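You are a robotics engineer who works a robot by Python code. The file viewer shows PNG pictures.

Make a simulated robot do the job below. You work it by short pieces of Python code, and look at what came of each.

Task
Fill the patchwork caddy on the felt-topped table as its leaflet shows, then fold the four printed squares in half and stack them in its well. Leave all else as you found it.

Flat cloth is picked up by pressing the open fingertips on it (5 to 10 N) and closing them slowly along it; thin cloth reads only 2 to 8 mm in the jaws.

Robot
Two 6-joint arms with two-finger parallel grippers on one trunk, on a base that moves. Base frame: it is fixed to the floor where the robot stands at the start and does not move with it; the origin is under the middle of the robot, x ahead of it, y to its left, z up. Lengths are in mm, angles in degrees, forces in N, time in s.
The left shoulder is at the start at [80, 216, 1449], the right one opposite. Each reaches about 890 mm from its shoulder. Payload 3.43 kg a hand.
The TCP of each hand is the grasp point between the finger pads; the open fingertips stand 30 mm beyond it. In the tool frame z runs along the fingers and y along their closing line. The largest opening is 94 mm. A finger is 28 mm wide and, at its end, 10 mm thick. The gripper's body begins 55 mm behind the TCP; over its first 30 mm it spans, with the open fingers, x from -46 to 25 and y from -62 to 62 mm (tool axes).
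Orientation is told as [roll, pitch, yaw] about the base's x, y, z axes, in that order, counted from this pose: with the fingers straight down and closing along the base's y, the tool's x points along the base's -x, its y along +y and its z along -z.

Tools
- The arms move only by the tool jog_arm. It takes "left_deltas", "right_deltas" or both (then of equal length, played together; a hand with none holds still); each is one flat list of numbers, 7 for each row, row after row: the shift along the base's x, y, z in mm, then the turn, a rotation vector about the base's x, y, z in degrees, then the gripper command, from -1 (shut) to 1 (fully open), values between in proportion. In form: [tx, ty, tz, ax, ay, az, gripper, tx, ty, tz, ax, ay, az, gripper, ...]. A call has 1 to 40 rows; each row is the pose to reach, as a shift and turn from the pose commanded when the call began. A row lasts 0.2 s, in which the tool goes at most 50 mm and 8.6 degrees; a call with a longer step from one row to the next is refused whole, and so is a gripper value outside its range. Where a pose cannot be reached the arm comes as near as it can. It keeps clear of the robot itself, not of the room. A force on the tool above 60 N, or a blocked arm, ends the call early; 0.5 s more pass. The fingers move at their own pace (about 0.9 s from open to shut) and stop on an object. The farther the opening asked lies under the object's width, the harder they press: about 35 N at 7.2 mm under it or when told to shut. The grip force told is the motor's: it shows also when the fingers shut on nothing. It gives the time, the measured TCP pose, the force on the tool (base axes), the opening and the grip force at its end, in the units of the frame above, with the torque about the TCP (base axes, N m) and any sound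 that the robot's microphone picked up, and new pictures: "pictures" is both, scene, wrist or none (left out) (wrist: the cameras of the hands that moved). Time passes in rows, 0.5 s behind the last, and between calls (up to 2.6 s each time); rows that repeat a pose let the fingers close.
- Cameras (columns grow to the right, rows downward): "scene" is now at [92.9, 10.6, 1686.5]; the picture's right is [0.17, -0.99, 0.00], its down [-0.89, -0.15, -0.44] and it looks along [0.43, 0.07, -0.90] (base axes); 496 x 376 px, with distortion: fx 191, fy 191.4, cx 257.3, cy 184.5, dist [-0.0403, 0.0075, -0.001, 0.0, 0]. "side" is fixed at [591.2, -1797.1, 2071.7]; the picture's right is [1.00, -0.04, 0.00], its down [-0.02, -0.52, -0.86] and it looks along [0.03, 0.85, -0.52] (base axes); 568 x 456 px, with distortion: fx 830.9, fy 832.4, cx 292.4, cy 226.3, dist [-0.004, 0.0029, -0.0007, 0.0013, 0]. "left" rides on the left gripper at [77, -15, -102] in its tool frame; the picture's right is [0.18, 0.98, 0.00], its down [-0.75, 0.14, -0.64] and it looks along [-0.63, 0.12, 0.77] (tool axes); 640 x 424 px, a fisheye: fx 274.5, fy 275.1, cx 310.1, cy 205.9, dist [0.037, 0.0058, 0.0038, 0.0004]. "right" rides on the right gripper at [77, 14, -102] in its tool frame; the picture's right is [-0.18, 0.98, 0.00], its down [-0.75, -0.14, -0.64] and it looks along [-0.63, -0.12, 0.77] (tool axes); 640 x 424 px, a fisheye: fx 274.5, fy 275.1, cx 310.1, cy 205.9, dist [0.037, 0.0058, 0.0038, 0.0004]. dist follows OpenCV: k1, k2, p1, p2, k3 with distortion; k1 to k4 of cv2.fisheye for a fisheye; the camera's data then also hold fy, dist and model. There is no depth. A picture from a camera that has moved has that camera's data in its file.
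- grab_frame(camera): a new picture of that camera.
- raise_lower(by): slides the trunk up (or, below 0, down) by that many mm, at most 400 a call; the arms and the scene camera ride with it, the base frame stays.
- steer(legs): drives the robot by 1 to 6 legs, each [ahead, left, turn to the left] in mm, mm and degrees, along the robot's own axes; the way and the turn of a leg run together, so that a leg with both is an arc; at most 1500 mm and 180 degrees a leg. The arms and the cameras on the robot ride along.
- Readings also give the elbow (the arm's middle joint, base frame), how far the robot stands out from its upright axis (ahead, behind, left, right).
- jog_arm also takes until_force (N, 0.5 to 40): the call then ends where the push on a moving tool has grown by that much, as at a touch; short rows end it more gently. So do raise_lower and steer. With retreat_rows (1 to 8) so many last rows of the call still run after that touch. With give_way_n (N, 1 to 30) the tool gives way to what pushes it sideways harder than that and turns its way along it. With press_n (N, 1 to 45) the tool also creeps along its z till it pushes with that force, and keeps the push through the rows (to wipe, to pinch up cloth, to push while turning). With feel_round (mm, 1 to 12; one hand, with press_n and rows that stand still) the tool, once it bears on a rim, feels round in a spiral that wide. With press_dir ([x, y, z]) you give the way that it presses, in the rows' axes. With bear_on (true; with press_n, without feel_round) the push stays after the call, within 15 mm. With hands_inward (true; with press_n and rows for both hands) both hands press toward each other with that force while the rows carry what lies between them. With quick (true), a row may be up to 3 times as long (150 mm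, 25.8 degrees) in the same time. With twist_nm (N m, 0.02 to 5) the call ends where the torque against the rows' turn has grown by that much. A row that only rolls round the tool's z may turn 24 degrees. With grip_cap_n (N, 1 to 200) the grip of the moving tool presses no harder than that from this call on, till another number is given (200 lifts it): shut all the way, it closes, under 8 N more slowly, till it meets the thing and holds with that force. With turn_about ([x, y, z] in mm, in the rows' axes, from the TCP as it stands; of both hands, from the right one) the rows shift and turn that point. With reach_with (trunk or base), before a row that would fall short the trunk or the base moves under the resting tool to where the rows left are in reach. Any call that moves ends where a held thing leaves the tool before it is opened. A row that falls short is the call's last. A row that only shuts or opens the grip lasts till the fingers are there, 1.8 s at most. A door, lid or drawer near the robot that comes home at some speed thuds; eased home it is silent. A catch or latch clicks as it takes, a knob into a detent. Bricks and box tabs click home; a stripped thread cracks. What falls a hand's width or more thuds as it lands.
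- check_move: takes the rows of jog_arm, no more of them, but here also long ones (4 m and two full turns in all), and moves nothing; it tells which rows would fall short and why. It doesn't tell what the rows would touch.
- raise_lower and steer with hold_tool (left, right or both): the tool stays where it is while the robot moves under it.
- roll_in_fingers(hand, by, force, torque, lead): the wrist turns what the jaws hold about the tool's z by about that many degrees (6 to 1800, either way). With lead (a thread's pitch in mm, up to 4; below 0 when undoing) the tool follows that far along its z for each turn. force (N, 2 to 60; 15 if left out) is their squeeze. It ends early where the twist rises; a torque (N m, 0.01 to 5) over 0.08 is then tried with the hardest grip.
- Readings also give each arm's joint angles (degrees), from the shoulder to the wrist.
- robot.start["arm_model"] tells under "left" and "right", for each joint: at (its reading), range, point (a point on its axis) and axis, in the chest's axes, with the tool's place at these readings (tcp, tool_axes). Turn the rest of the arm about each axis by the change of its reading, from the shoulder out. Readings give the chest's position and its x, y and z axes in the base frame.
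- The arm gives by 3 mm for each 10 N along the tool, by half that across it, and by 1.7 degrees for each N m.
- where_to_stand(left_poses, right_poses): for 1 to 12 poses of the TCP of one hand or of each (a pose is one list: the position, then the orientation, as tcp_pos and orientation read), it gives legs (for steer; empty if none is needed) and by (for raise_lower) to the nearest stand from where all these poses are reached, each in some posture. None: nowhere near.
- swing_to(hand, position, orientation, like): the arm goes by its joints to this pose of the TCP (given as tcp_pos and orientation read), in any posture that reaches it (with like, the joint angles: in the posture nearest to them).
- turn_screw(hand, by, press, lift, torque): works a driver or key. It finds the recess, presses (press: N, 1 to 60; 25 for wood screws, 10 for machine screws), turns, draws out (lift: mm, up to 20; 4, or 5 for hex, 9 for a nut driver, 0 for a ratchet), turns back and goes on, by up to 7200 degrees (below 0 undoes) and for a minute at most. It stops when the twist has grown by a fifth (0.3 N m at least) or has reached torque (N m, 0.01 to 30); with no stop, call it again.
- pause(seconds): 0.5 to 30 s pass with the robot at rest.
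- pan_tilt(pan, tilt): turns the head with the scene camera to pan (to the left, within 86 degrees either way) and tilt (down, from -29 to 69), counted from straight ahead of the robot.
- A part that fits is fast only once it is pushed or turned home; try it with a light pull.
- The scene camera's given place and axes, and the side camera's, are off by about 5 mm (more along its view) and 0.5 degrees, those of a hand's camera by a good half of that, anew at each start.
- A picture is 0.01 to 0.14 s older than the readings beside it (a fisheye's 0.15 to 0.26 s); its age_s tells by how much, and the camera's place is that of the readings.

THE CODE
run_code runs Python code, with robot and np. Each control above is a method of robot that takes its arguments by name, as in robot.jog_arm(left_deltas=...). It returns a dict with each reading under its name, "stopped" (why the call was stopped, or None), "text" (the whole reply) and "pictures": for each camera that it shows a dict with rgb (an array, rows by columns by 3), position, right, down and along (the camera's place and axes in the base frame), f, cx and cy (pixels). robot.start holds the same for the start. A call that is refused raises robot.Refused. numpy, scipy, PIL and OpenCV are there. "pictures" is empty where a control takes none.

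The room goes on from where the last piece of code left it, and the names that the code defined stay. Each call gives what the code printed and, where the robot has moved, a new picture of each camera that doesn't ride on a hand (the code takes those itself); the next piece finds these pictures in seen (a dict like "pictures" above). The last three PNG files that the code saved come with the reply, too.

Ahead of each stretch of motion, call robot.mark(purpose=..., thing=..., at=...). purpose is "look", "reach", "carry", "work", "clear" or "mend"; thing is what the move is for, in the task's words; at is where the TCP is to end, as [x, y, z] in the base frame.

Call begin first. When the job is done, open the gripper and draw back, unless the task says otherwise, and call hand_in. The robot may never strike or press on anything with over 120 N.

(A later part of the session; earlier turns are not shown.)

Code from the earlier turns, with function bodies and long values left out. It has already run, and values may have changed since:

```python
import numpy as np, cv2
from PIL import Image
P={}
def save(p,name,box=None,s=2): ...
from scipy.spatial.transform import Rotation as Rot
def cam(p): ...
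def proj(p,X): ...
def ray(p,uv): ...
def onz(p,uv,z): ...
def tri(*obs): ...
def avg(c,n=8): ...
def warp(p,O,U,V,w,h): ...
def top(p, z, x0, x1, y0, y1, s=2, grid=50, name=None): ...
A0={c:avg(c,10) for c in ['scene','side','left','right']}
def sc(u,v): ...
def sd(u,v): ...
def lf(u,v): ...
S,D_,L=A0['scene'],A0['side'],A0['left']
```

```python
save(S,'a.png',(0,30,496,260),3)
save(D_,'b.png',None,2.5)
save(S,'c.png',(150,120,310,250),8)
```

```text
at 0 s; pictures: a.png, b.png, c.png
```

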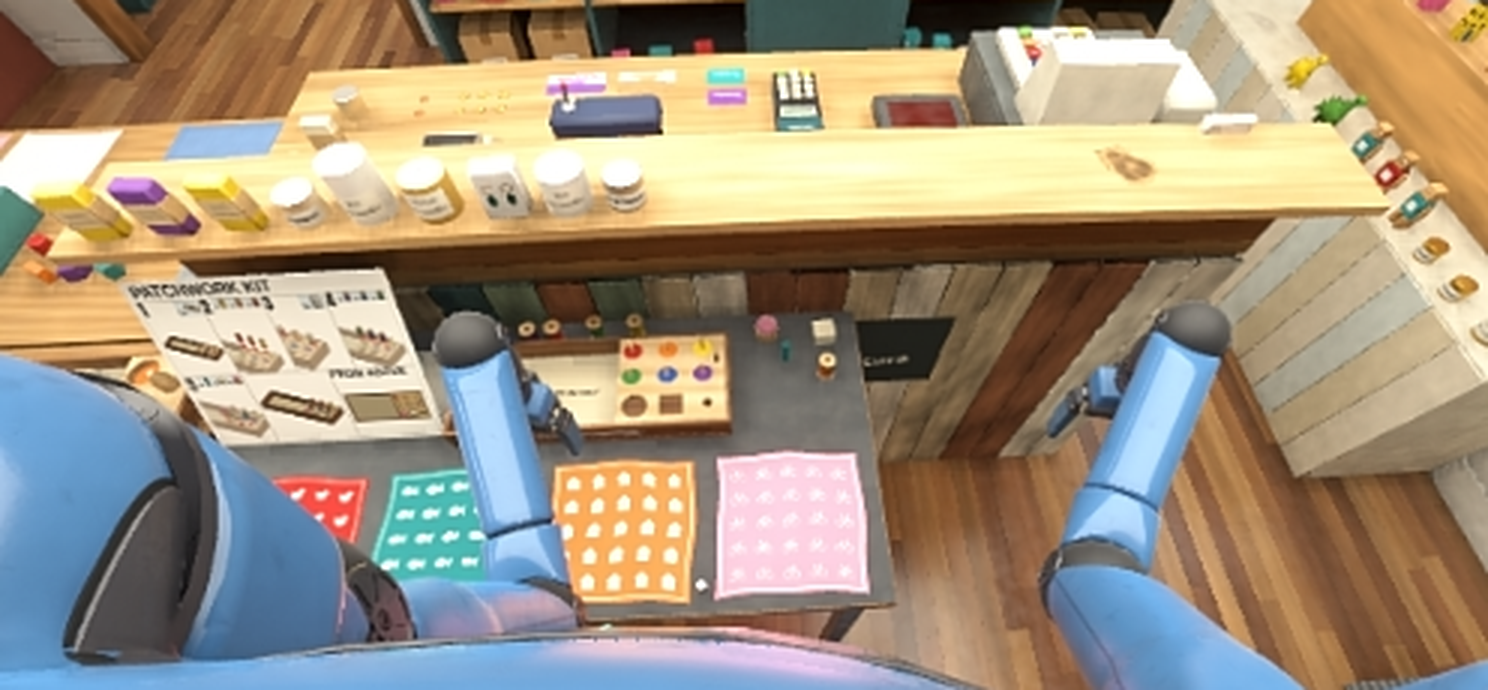

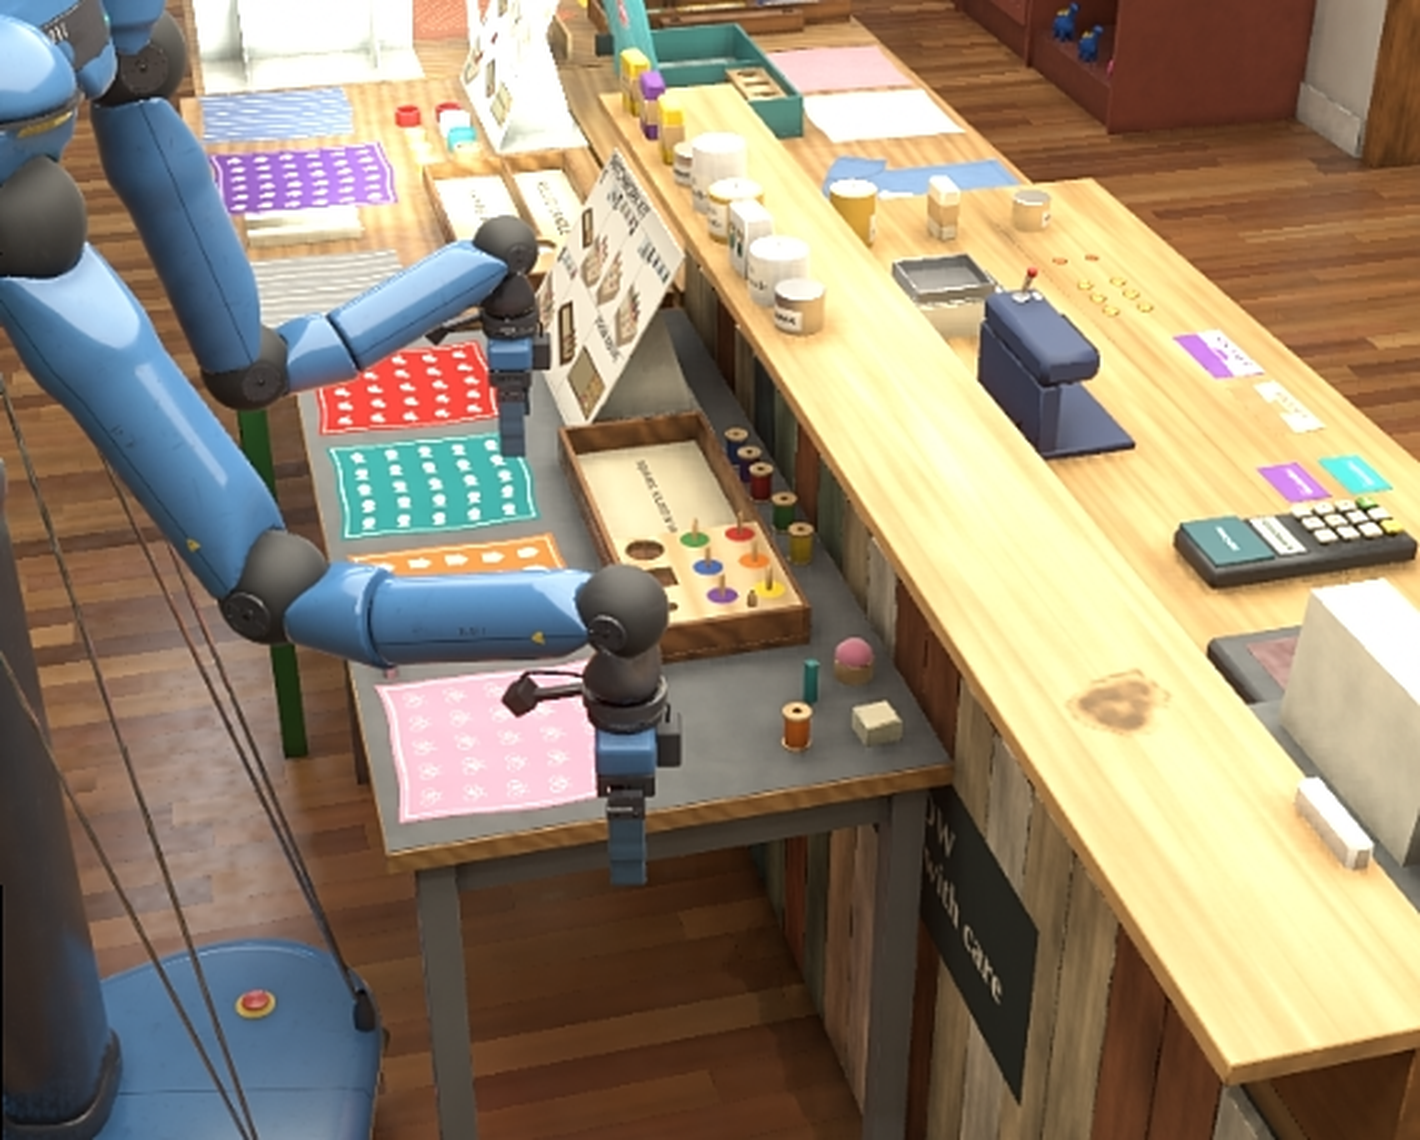

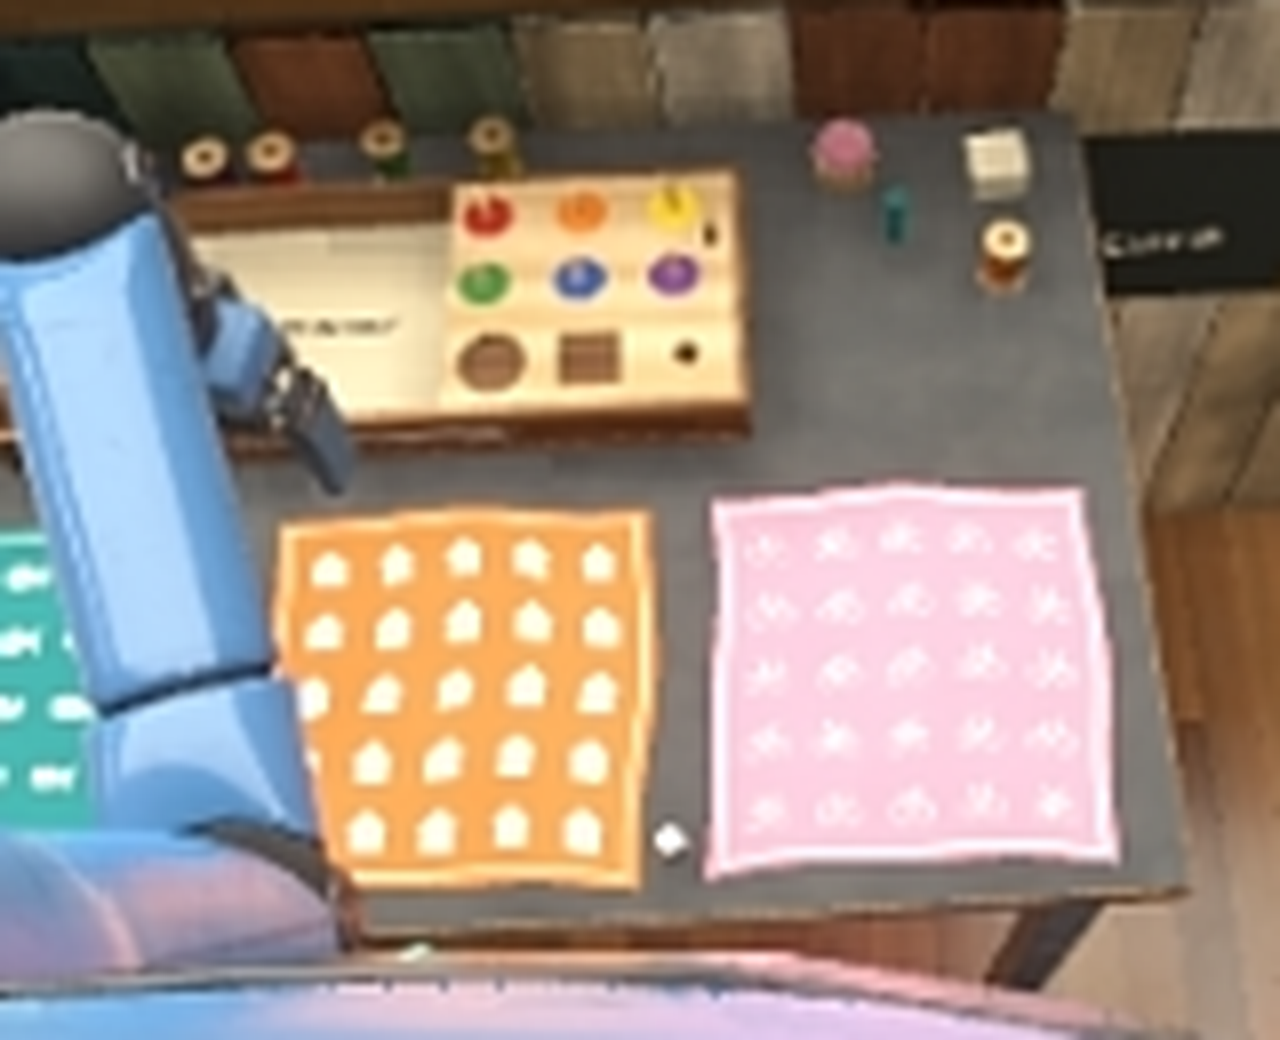

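```python
def s3(u,v): return ((u+.5)/3-.5,30+(v+.5)/3-.5)
def d25(u,v): return ((u+.5)/2.5-.5,(v+.5)/2.5-.5)
th0=np.radians(11)
def uv(X): return np.array([X[0]*np.cos(th0)+X[1]*np.sin(th0),-X[0]*np.sin(th0)+X[1]*np.cos(th0),X[2]])
for n,a,b in [('ctr corner right',(1389,208),(1226,1068)),('ctr corner left',(50,252),(601,96)),('ctr back right',(1330,124),None),('table back right',(852,313),(951,765)),('jar',(623,172),(799,292)),('table front right',(895,604),(386,856))]:
    if b:
        X,e=tri((S,s3(*a)),(D_,d25(*b))); print(n,X,uv(X),e)
for u_,v_ in [(383,1050),(365,1010),(260,942)]:
    print('base',onz(D_,d25(u_,v_),250),onz(D_,d25(u_,v_),150))
AM=robot.start['arm_model']
def fk(h,q):
    m=AM[h]; R=np.eye(3); t=np.zeros(3); pts=[]
    for i in range(7):
        p=np.array(m['point'][i]); a=np.array(m['axis'][i])
        pts.append(R@p+t)
        if np.linalg.norm(a)>0:
            Ri=Rot.from_rotvec(a/np.linalg.norm(a)*np.radians(q[i]-m['at'][i])).as_matrix()
            t=R@(p-Ri@p)+t; R=R@Ri
    return R@np.array(m['tcp'])+t, R@np.array(m['tool_axes']).T, np.array(pts)
from scipy.optimize import least_squares
R0=np.diag([-1.,1,-1])
def ori2R(o): return Rot.from_euler('xyz',o,degrees=True).as_matrix()@R0
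def R2ori(R): return Rot.from_matrix(R@R0.T).as_euler('xyz',degrees=True)
def ik(h,p,R,q0=None):
    m=AM[h]; idx=[0,1,3,4,5,6]; lo=np.array(m['range'])[idx,0]; hi=np.array(m['range'])[idx,1]
    q0=np.array(m['at'] if q0 is None else q0,float)
    def f(x):
        q=np.zeros(7); q[idx]=x; t,Rr,_=fk(h,q)
        return np.r_[t-p,Rot.from_matrix(Rr@R.T).as_rotvec()*300]
    r=least_squares(f,np.clip(q0[idx],lo+.01,hi-.01),bounds=(lo,hi)); q=np.zeros(7); q[idx]=r.x
    return q,np.linalg.norm(r.fun),fk(h,q)[2]
for dz in [1449,1350,1280]:
  for (x,y,z,pit) in [(825,-50,790,-25),(825,-300,790,-25),(825,200,790,-25),(765,-150,830,-25),(640,-150,820,-25),(640,-150,820,0),(314,-150,780,0),(314,-150,780,-25),(314,-100,790,0),(430,-100,790,0),(700,-100,800,0)]:
    q,e,pts=ik('right',np.array([x,y,z-dz]),ori2R([0,pit,0]))
    print(dz,(x,y,z,pit),q,round(e,1),'elbow',pts[3]+[0,0,dz],'wrist',pts[5]+[0,0,dz])
```

```text
ctr corner right [ 959.8 -810.9 1090.3] [ 787.5 -979.2 1090.3] [10.4, 10.4]
ctr corner left [ 516.1 1118.4 1111.5] [ 720.1  999.4 1111.5] [12.9, 12.9]
table back right [899.3 -21.8 753.1] [ 878.6 -193.   753.1] [12.1, 12.1]
jar [ 750.9  330.  1147.2] [ 800.1  180.7 1147.2] [12.0, 12.0]
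table front right [ 316.1 -155.2  749.3] [ 280.7 -212.6  749.3] [10.9, 10.9]
base [233.9  83.2 250. ] [214.3 186.5 150. ]
base [204.  154.2 250. ] [182.8 261.3 150. ]
base [ 52.6 286.2 250. ] [ 23.1 400.5 150. ]
1449 (825, -50, 790, -25) [-13.7  47.8   0.   12.5  -9.2 -29.6  19.9] 137.5 elbow [ 364.7 -145.9 1233.3] wrist [ 614.8  -84.7 1043.8]
1449 (825, -300, 790, -25) [  7.1  47.3   0.   12.5   4.9 -29.  -10.5] 126.1 elbow [ 369.  -251.8 1230.7] wrist [ 622.8 -283.4 1039. ]
1449 (825, 200, 790, -25) [-31.3  50.8   0.   12.5 -17.4 -31.7  41.7] 214.1 elbow [ 339.7  -57.5 1248.9] wrist [ 567.9   81.3 1073.1]
1449 (765, -150, 830, -25) [ -6.2  47.7   0.   12.5  -4.4 -32.4   9.2] 55.3 elbow [ 371.  -184.2 1232.6] wrist [ 626.6 -156.5 1042.6]
1449 (640, -150, 820, -25) [ -7.9  24.9   0.   47.7  -4.5 -47.9  10.2] 0.0 elbow [ 264.2 -190.1 1136.1] wrist [ 553.4 -150.  1005.8]
1449 (640, -150, 820, 0) [ -6.7  46.9   0.   12.5   0.  -57.7   6.7] 19.2 elbow [ 367.7 -181.9 1228.7] wrist [ 620.5 -152.3 1035.2]
1449 (314, -150, 780, 0) [-15.7 -15.1   0.   92.7   0.  -77.5  15.7] 0.0 elbow [  23.2 -231.5 1089.7] wrist [ 314. -150.  985.]
1449 (314, -150, 780, -25) [-24.  -25.9   0.   96.4 -13.3 -48.1  31. ] 0.0 elbow [ -34.6 -266.6 1107.1] wrist [ 227.4 -150.   965.8]
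1449 (314, -100, 790, 0) [-26.3 -12.9   0.   92.7   0.  -79.8  26.3] 0.0 elbow [  39.7 -235.5 1087.6] wrist [ 314. -100.  995.]
1449 (430, -100, 790, 0) [-18.3   4.2   0.   75.    0.  -79.3  18.3] 0.0 elbow [ 140.3 -195.7 1090.5] wrist [ 430. -100.  995.]
1449 (700, -100, 800, 0) [-10.6  47.9   0.   12.5   0.  -53.8  10.6] 77.5 elbow [ 368.5 -161.8 1233.7] wrist [ 621.9 -114.6 1044.6]
1350 (825, -50, 790, -25) [-13.9  54.1   0.   12.5  -8.4 -37.2  18.8] 85.6 elbow [ 385.9 -140.  1167.9] wrist [ 654.6  -73.6 1007.8]
1350 (825, -300, 790, -25) [  7.2  53.7   0.   12.5   4.5 -36.9  -9.9] 73.4 elbow [ 391.3 -255.  1165.6] wrist [ 664.8 -289.4 1003.6]
1350 (825, 200, 790, -25) [-31.5  56.6   0.   12.5 -16.2 -38.   39.9] 166.3 elbow [ 355.   -46.9 1181.5] wrist [ 596.5  101.3 1033.4]
1350 (765, -150, 830, -25) [ -6.2  55.    0.   12.5  -3.9 -42.4   8.5] 4.5 elbow [ 396.1 -181.  1172.9] wrist [ 673.7 -150.6 1017.4]
1350 (640, -150, 820, -25) [ -7.9  20.    0.   73.7  -3.6 -68.9   8.4] 0.0 elbow [ 237.2 -193.9 1022.4] wrist [ 553.4 -150.  1005.8]
1350 (640, -150, 820, 0) [ -6.7  37.5   0.   48.2   0.  -85.8   6.7] 0.0 elbow [ 328.3 -186.6 1085.4] wrist [ 640. -150. 1025.]
1350 (314, -150, 780, 0) [-15.7 -17.9   0.  113.    0.  -95.1  15.7] 0.0 elbow [   6.3 -236.3  994. ] wrist [ 314. -150.  985.]
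1350 (314, -150, 780, -25) [-24.  -30.8   0.  117.7 -11.  -64.3  26.8] 0.0 elbow [ -60.5 -278.1 1019.8] wrist [ 227.4 -150.   965.8]
1350 (314, -100, 790, 0) [-26.3 -15.1   0.  112.5   0.  -97.4  26.3] 0.0 elbow [  27.4 -241.6  990.6] wrist [ 314. -100.  995.]
1350 (430, -100, 790, 0) [-18.3   1.9   0.   95.8   0.  -97.7  18.3] 0.0 elbow [ 126.5 -200.3  989.2] wrist [ 430. -100.  995.]
1350 (700, -100, 800, 0) [-10.6  55.    0.   12.5   0.  -64.6  10.6] 30.4 elbow [ 392.6 -157.3 1173. ] wrist [ 667.2 -106.1 1017.5]
1280 (825, -50, 790, -25) [-14.   59.2   0.   12.5  -7.8 -43.6  18. ] 55.3 elbow [ 400.2 -136.  1126.3] wrist [681.3 -66.  991.2]
1280 (825, -300, 790, -25) [  7.2  58.8   0.   12.5   4.1 -43.5  -9.4] 42.8 elbow [ 406.4 -257.2 1124.5] wrist [ 693.1 -293.5  987.9]
1280 (825, 200, 790, -25) [-31.7  61.1   0.   12.5 -15.5 -43.1  38.6] 138.3 elbow [ 365.   -39.8 1137.3] wrist [ 615.3  114.6 1012. ]
1280 (765, -150, 830, -25) [ -6.3  45.6   0.   44.4  -2.9 -65.1   6.9] 0.0 elbow [ 362.8 -184.6 1053. ] wrist [ 678.4 -150.  1015.8]
1280 (640, -150, 820, -25) [ -7.9  20.7   0.   85.3  -3.4 -81.2   7.7] 0.0 elbow [ 240.9 -193.4  954.3] wrist [ 553.4 -150.  1005.8]
1280 (640, -150, 820, 0) [ -6.7  36.4   0.   62.9   0.  -99.3   6.7] 0.0 elbow [ 322.9 -187.2 1010.4] wrist [ 640. -150. 1025.]
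1280 (314, -150, 780, 0) [ -15.7  -17.     0.   124.8    0.  -107.9   15.7] 0.0 elbow [  12.1 -234.6  922.7] wrist [ 314. -150.  985.]
1280 (314, -150, 780, -25) [-24.  -31.5   0.  130.7 -10.2 -76.3  24.4] 0.0 elbow [ -64.4 -279.8  951.8] wrist [ 227.4 -150.   965.8]
1280 (314, -100, 790, 0) [ -26.3  -13.6    0.   124.     0.  -110.4   26.3] 0.0 elbow [  35.5 -237.5  919.2] wrist [ 314. -100.  995.]
1280 (430, -100, 790, 0) [ -18.3    3.3    0.   106.8    0.  -110.1   18.3] 0.0 elbow [ 134.8 -197.5  920.5] wrist [ 430. -100.  995.]
1280 (700, -100, 800, 0) [-10.6  60.5   0.   12.5   0.  -72.7  10.6] 3.7 elbow [ 407.9 -154.5 1134.3] wrist [ 695.9 -100.8 1006.3]
at 0 s; pictures: none, as the robot has not moved
```

```python
th0=np.radians(13)
RT=Rot.from_euler('z',13,degrees=True).as_matrix()   # table -> base
def W(t): return RT@np.array(t,float)
def T(x): return RT.T@np.array(x,float)
g=W([75,250,0]); print(g)
# the leg is an arc: find the leg whose chord ends at g
a=np.radians(13); M=np.array([[np.sin(a),-(1-np.cos(a))],[1-np.cos(a),np.sin(a)]])/a
leg=np.linalg.solve(M,g[:2]); print(leg)
robot.mark(purpose='reach',thing='patchwork caddy and its spools',at=list(W([638,-143,978])))
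r=robot.steer(legs=[[float(leg[0]),float(leg[1]),13.0]])
print(r['text'])
A1={c:avg(c,10) for c in ['scene','side','left','right']}
save(A1['left']['rgb'][::-1,::-1],'a.png',None,2);save(A1['right']['rgb'][::-1,::-1],'b.png',None,2)
```

```text
[ 16.8 260.5   0. ]
[ 46.3 257.4]
clock: 2.5
left_tcp_pos: [338.7, 749.1, 958.9]
left_orientation: [-0.1, -0.1, 13.4]
left_force: [0.3, -0.1, 1.2]
left_moment: [-0.02, 0.04, 0.18]
left_finger_gap: 94.0
left_finger_force: 0.1
left_joint angles: [28.0, 6.6, 0.0, 103.0, 0.0, -109.5, -27.8]
left_elbow: [104.0, 543.0, 1093.0]
right_tcp_pos: [653.6, 10.2, 978.1]
right_orientation: [-0.1, 0.0, 13.3]
right_force: [-2.6, -0.5, -0.4]
right_moment: [0.04, -0.47, 0.17]
right_finger_gap: 94.0
right_finger_force: 0.0
right_joint angles: [20.2, 26.9, 0.0, 77.1, 0.0, -104.0, -20.2]
right_elbow: [339.0, 47.0, 1142.0]
trunk travel left (down, up): [-780.0, 60.0]
robot x, y, heading: [14.6, 263.1, 13.1]
stands out: [610.0, 380.0, 460.0, 450.0]
chest position: [16.2, 264.4, 1448.6]
chest axes: [[0.9735, 0.2288, -0.0003], [-0.2288, 0.9735, -0.0012], [0.0001, 0.0012, 1.0]]
head pan, tilt: [9.6, 64.0]
at 2 s; pictures: scene, side, a.png, b.png
```

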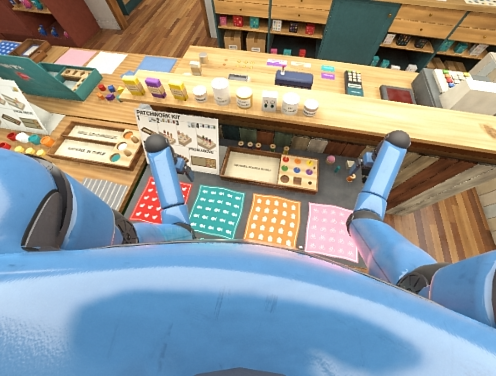

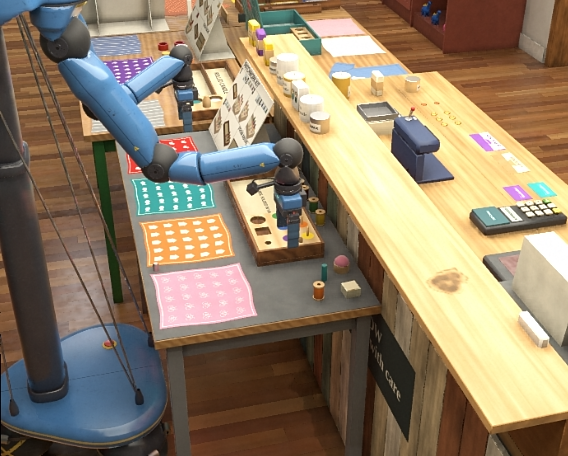

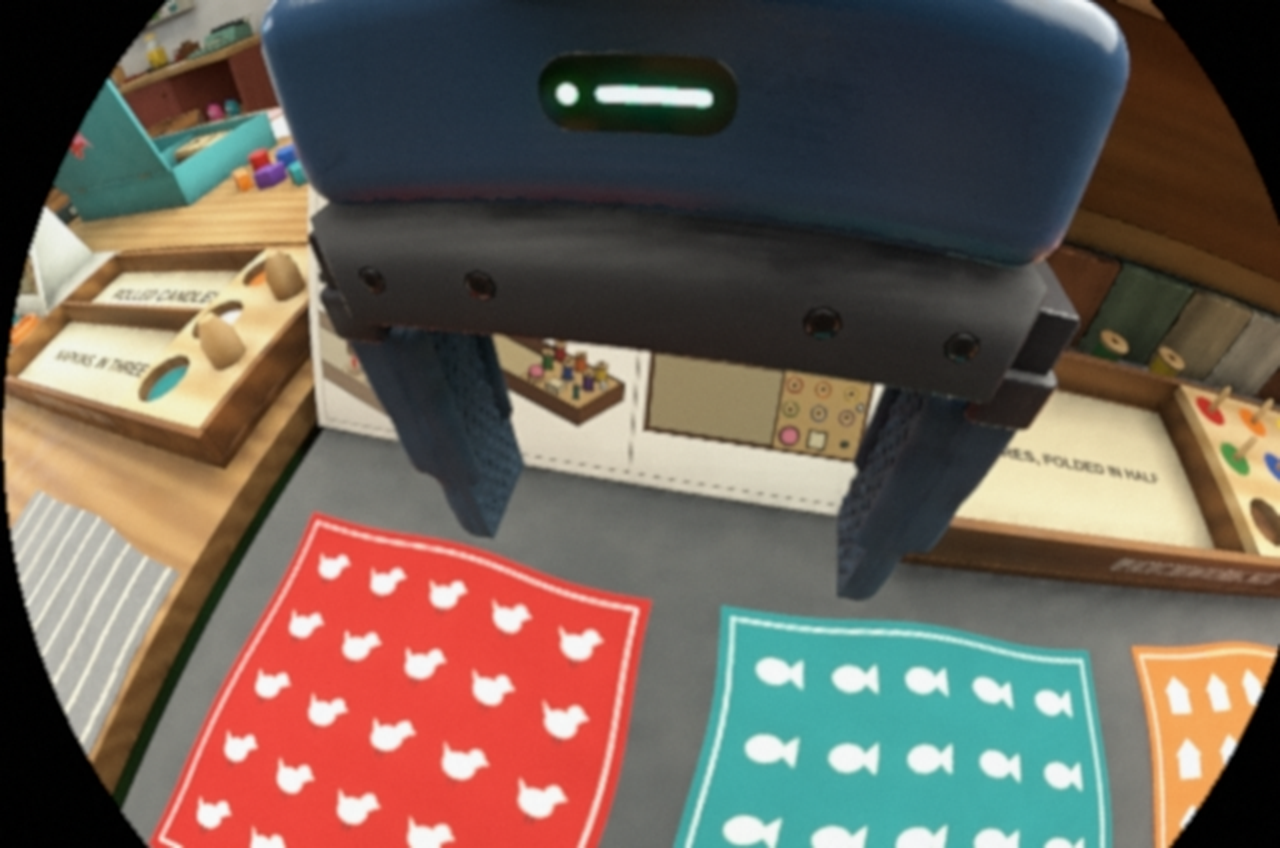

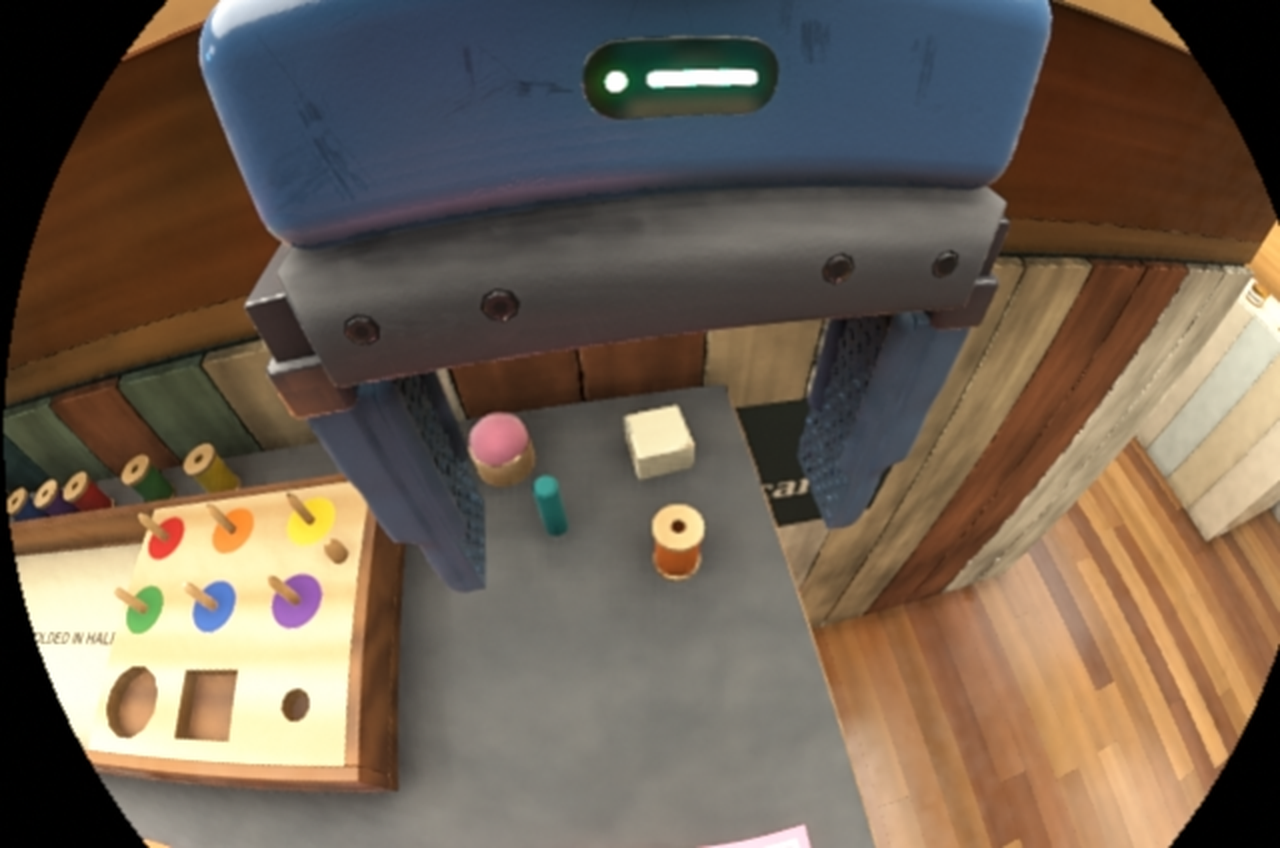

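```python
def fl(u,v): # from flipped 2x picture
    return (639-((u+.5)/2-.5),423-((v+.5)/2-.5))
L0,R0p,L1,R1=A0['left'],A0['right'],A1['left'],A1['right']
def show(n,*o):
    X,e=tri(*o); print(n,T(X),e); return T(X)
show('orange top',(R0p,lf(1136,358)),(R1,fl(678,526)),(L0,lf(141,486)))
show('needle top',(R0p,lf(1190,371)),(R1,fl(546,486)))
show('table back right',(R0p,lf(1030,463)),(R1,fl(725,387)))
show('pink far right',(R0p,lf(1089,144)),(R1,fl(807,826)),(L0,lf(51,306)))
show('teal far left',(L0,lf(1087,260)),(L1,fl(722,605)))
show('teal far right',(L0,lf(768,232)),(L1,fl(1088,650)))
show('red far right',(L0,lf(1123,260)),(L1,fl(652,600)))
show('orange far left',(L0,lf(698,238)),(L1,fl(1132,646)))
show('red disc',(R1,fl(166,538)),(L1,fl(1213,410)))
show('green disc',(R1,fl(144,609)),(L1,fl(1236,459)))
show('yellow top',(R1,fl(199,458)),(L1,fl(1172,359)))
show('green top',(R1,fl(136,468)),(L1,fl(1115,343)))
show('round pocket',(R1,fl(132,702)),(L0,lf(457,410)))
show('caddy near right top',(R1,fl(358,783)),(L0,lf(219,371)))
show('caddy near right bottom',(R1,fl(397,790)),(L0,lf(247,332)))
def topT(p,z,u0,u1,v0,v1,s=2,grid=50,name=None):
    im=warp(p,W([u1,v1,z]),W([0,-1/s,0]),W([-1/s,0,0]),int((v1-v0)*s),int((u1-u0)*s)).copy()
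    if grid:
        ov=im.copy()
        for x in range(int(np.ceil(u0/grid)*grid),int(u1)+1,grid):
            r=int(round((u1-x)*s)); cv2.line(ov,(0,r),(im.shape[1],r),(0,255,255),1)
            for I in (im,ov): cv2.putText(I,str(x),(2,r-2),0,0.45,(255,0,0),1)
        for y in range(int(np.ceil(v0/grid)*grid),int(v1)+1,grid):
            c=int(round((v1-y)*s)); cv2.line(ov,(c,0),(c,im.shape[0]),(0,255,255),1)
            for I in (im,ov): cv2.putText(I,str(y),(c+2,12),0,0.45,(255,0,0),1)
        im=cv2.addWeighted(im,0.7,ov,0.3,0)
    if name: Image.fromarray(im).save(name)
    return im
topT(R1,795,560,900,-220,500,2,50,'a.png');
save(A1['scene'],'b.png',(120,90,380,270),5)
save(A1['side'],'c.png',(130,160,380,340),5)
```

```text
orange top [ 716.5 -166.7  802.7] [1.3, 3.9, 3.1]
needle top [760.3 -89.9 803.6] [1.0, 1.0]
table back right [ 863.4 -234.8  759.8] [2.1, 2.1]
pink far right [ 541.7 -201.5  760.4] [1.8, 2.0, 3.7]
teal far left [548.3 625.  761.8] [0.0, 0.0]
teal far right [543.1 376.8 760.5] [0.6, 0.6]
red far right [545.1 665.6 760.3] [0.3, 0.3]
orange far left [546.9 335.4 760.6] [0.6, 0.6]
red disc [750.7 190.6 812.4] [1.0, 1.0]
green disc [695.9 192.1 811. ] [1.9, 1.9]
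yellow top [828.7 194.6 804.1] [1.8, 1.8]
green top [831.  271.4 803. ] [1.8, 1.8]
round pocket [634.1 186.  807.8] [1.8, 1.8]
caddy near right top [593.1  19.  807. ] [1.7, 1.7]
caddy near right bottom [592.4  17.  762.2] [3.4, 3.4]
at 2 s; pictures: a.png, b.png, c.png
```

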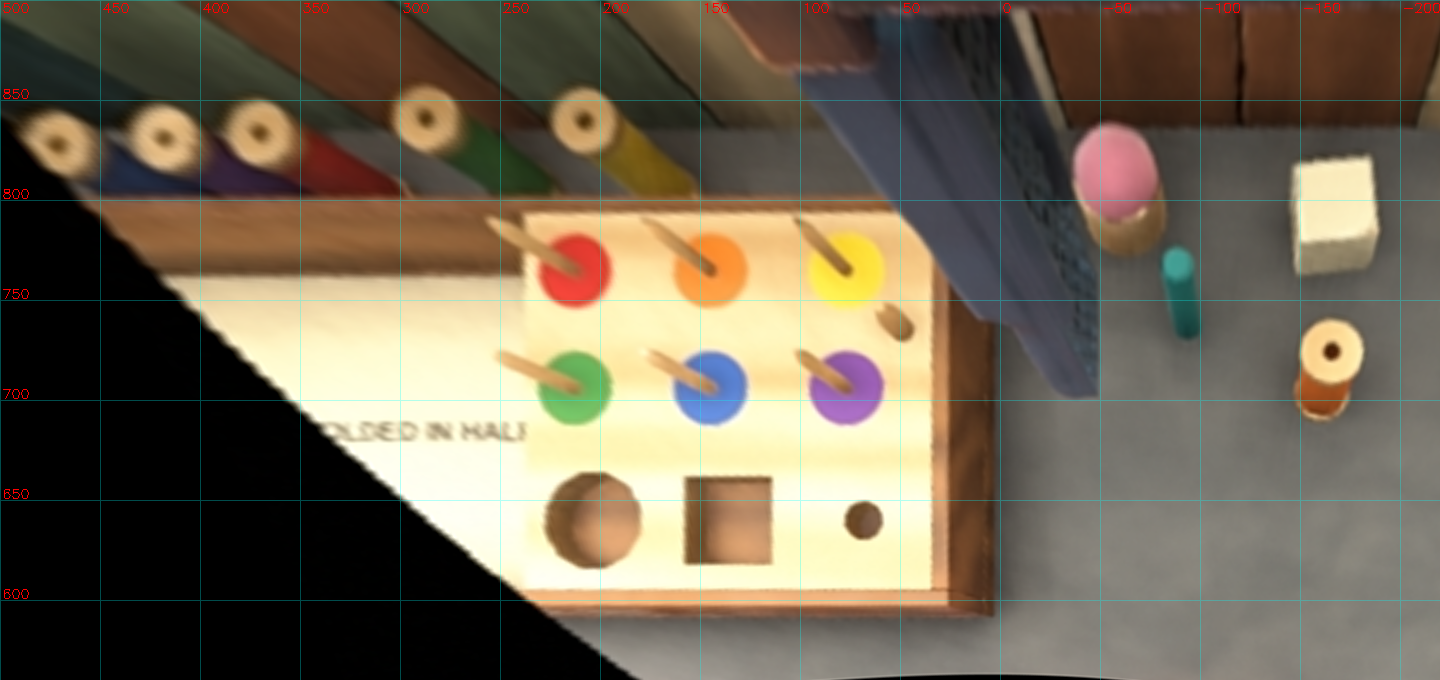

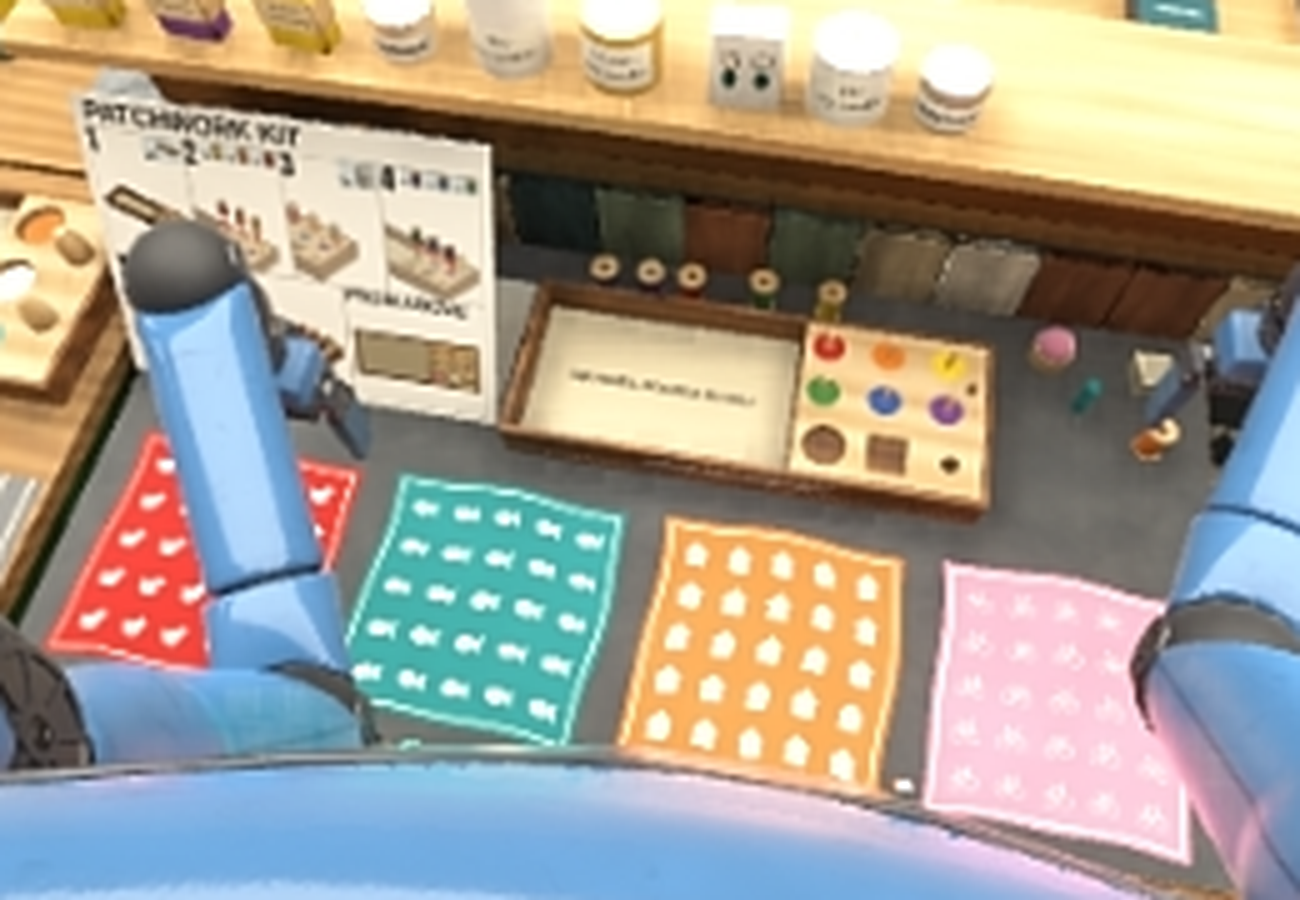

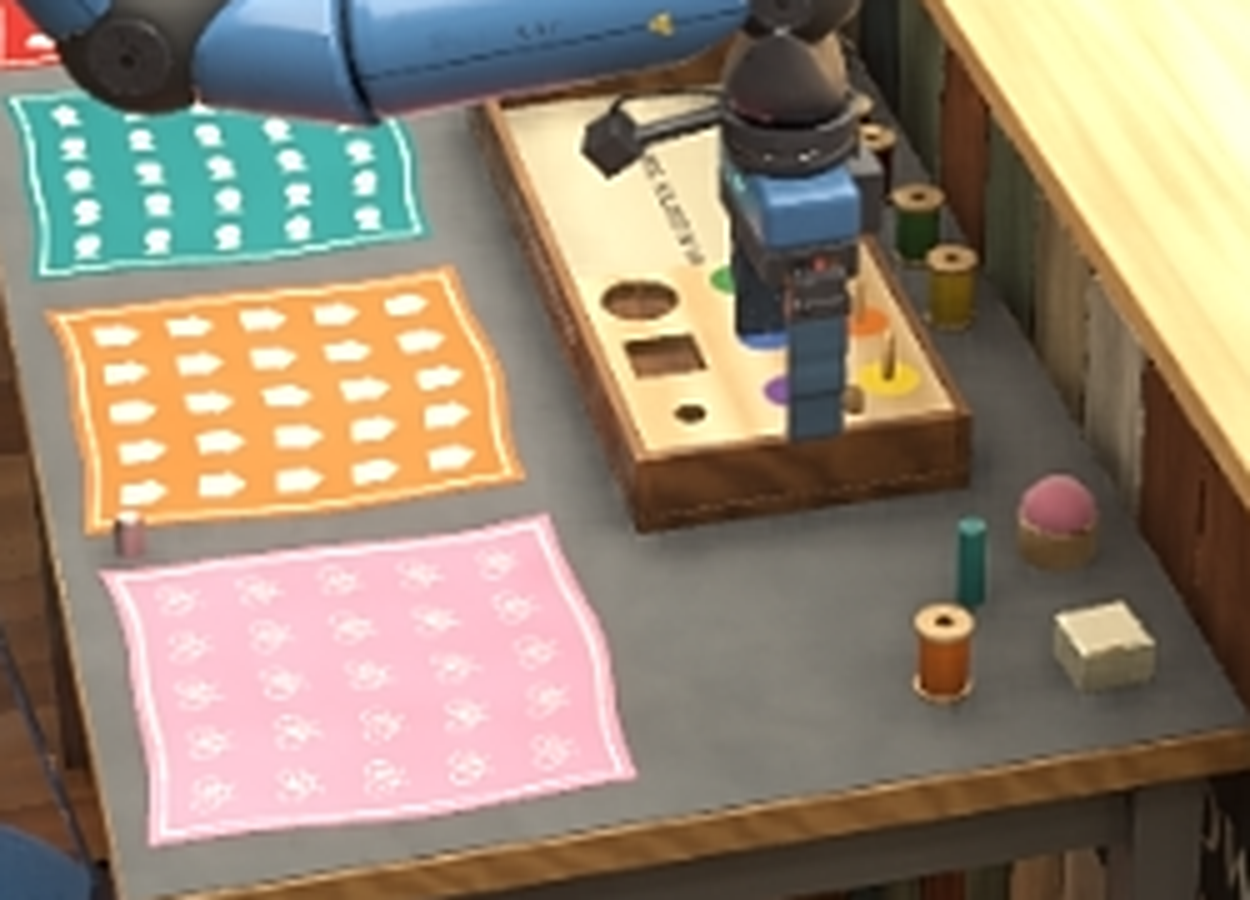

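```python
def frontT(p,u,v0,v1,z0,z1,s=2,grid=50,name=None):
    im=warp(p,W([u,v1,z1]),W([0,-1/s,0]),[0,0,-1/s],int((v1-v0)*s),int((z1-z0)*s)).copy()
    ov=im.copy()
    for x in range(int(np.ceil(z0/grid)*grid),int(z1)+1,grid):
        r=int(round((z1-x)*s)); cv2.line(ov,(0,r),(im.shape[1],r),(0,255,255),1)
        for I in (im,ov): cv2.putText(I,str(x),(2,r-2),0,0.45,(255,0,0),1)
    for y in range(int(np.ceil(v0/grid)*grid),int(v1)+1,grid):
        c=int(round((v1-y)*s)); cv2.line(ov,(c,0),(c,im.shape[0]),(0,255,255),1)
        for I in (im,ov): cv2.putText(I,str(y),(c+2,12),0,0.45,(255,0,0),1)
    im=cv2.addWeighted(im,0.7,ov,0.3,0)
    if name: Image.fromarray(im).save(name)
    return im
def slope(p,px):
    C,d=ray(p,px); C=T(C); d=T(d); return C[[0,2]],d[2]/d[0]
def meet(a,b):
    (c1,m1),(c2,m2)=a,b
    u=(c2[1]-c1[1]+m1*c1[0]-m2*c2[0])/(m1-m2); return np.array([u,c1[1]+m1*(u-c1[0])])
for n,p,px in [('R1 edge',R1,fl(1200,22)),('R1 edge',R1,fl(140,42)),('R1 strip top',R1,fl(1100,222)),('R1 strip top',R1,fl(150,340)),('R1 plank top',R1,fl(1100,260)),('R1 plank top',R1,fl(150,368)),
   ('R0 edge',R0p,lf(1130,812)),('R0 strip top',R0p,lf(1100,598)),('R0 plank top',R0p,lf(1100,553)),
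   ('L1 strip top',L1,fl(1150,228)),('L1 plank top',L1,fl(1150,272)),
   ('S top edge',S,s3(800,219)),('S low edge',S,s3(800,228)),('S strip top',S,s3(800,258)),('S plank top',S,s3(800,271)),('S table back',S,s3(800,313)),
   ('D edge',D_,d25(1000,728)),('D edge',D_,d25(800,405))]:
    c,m=slope(p,px); print(n,c,round(m,3),'z at u=750: %.0f, 780: %.0f, 868: %.0f'%tuple(c[1]+m*(np.array([750,780,868])-c[0])))
im=np.vstack([frontT(R1,868,-600,400,740,1150,1.3),frontT(R0p,868,-600,400,740,1150,1.3)]); Image.fromarray(im).save('a.png')
def leaf(p,name=None,s=3):
    O=W([776,965,1031]); Vd=W([622,965,762])-O; n=np.linalg.norm(Vd)
    im=warp(p,O-W([0,-20,0])-Vd/n*15,W([0,-1/s,0]),Vd/n/s,int(470*s),int(340*s))
    if name: Image.fromarray(im).save(name)
    return im
leaf(L0,'b.png');leaf(L1,'c.png');
```

```text
R1 edge [ 562.  1079.5] 0.092 z at u=750: 1097, 780: 1099, 868: 1107
R1 edge [ 562.  1079.5] 0.011 z at u=750: 1082, 780: 1082, 868: 1083
R1 strip top [ 562.  1079.5] -0.534 z at u=750: 979, 780: 963, 868: 916
R1 strip top [ 562.  1079.5] -0.595 z at u=750: 968, 780: 950, 868: 897
R1 plank top [ 562.  1079.5] -0.668 z at u=750: 954, 780: 934, 868: 875
R1 plank top [ 562.  1079.5] -0.674 z at u=750: 953, 780: 933, 868: 873
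R0 edge [ 388.  1079.1] 0.015 z at u=750: 1084, 780: 1085, 868: 1086
R0 strip top [ 388.  1079.1] -0.341 z at u=750: 956, 780: 946, 868: 916
R0 plank top [ 388.  1079.1] -0.423 z at u=750: 926, 780: 913, 868: 876
L1 strip top [ 420.9 1060.6] -0.339 z at u=750: 949, 780: 939, 868: 909
L1 plank top [ 420.9 1060.6] -0.433 z at u=750: 918, 780: 905, 868: 867
S top edge [  92.9 1686.5] -0.866 z at u=750: 1117, 780: 1091, 868: 1015
S low edge [  92.9 1686.5] -0.89 z at u=750: 1101, 780: 1075, 868: 996
S strip top [  92.9 1686.5] -0.977 z at u=750: 1045, 780: 1015, 868: 929
S plank top [  92.9 1686.5] -1.018 z at u=750: 1018, 780: 987, 868: 898
S table back [  92.9 1686.5] -1.166 z at u=750: 920, 780: 885, 868: 783
D edge [ 171.8 2071.7] -1.733 z at u=750: 1070, 780: 1018, 868: 865
D edge [ 171.8 2071.7] -1.702 z at u=750: 1087, 780: 1036, 868: 887
at 2 s; pictures: a.png, b.png, c.png
```

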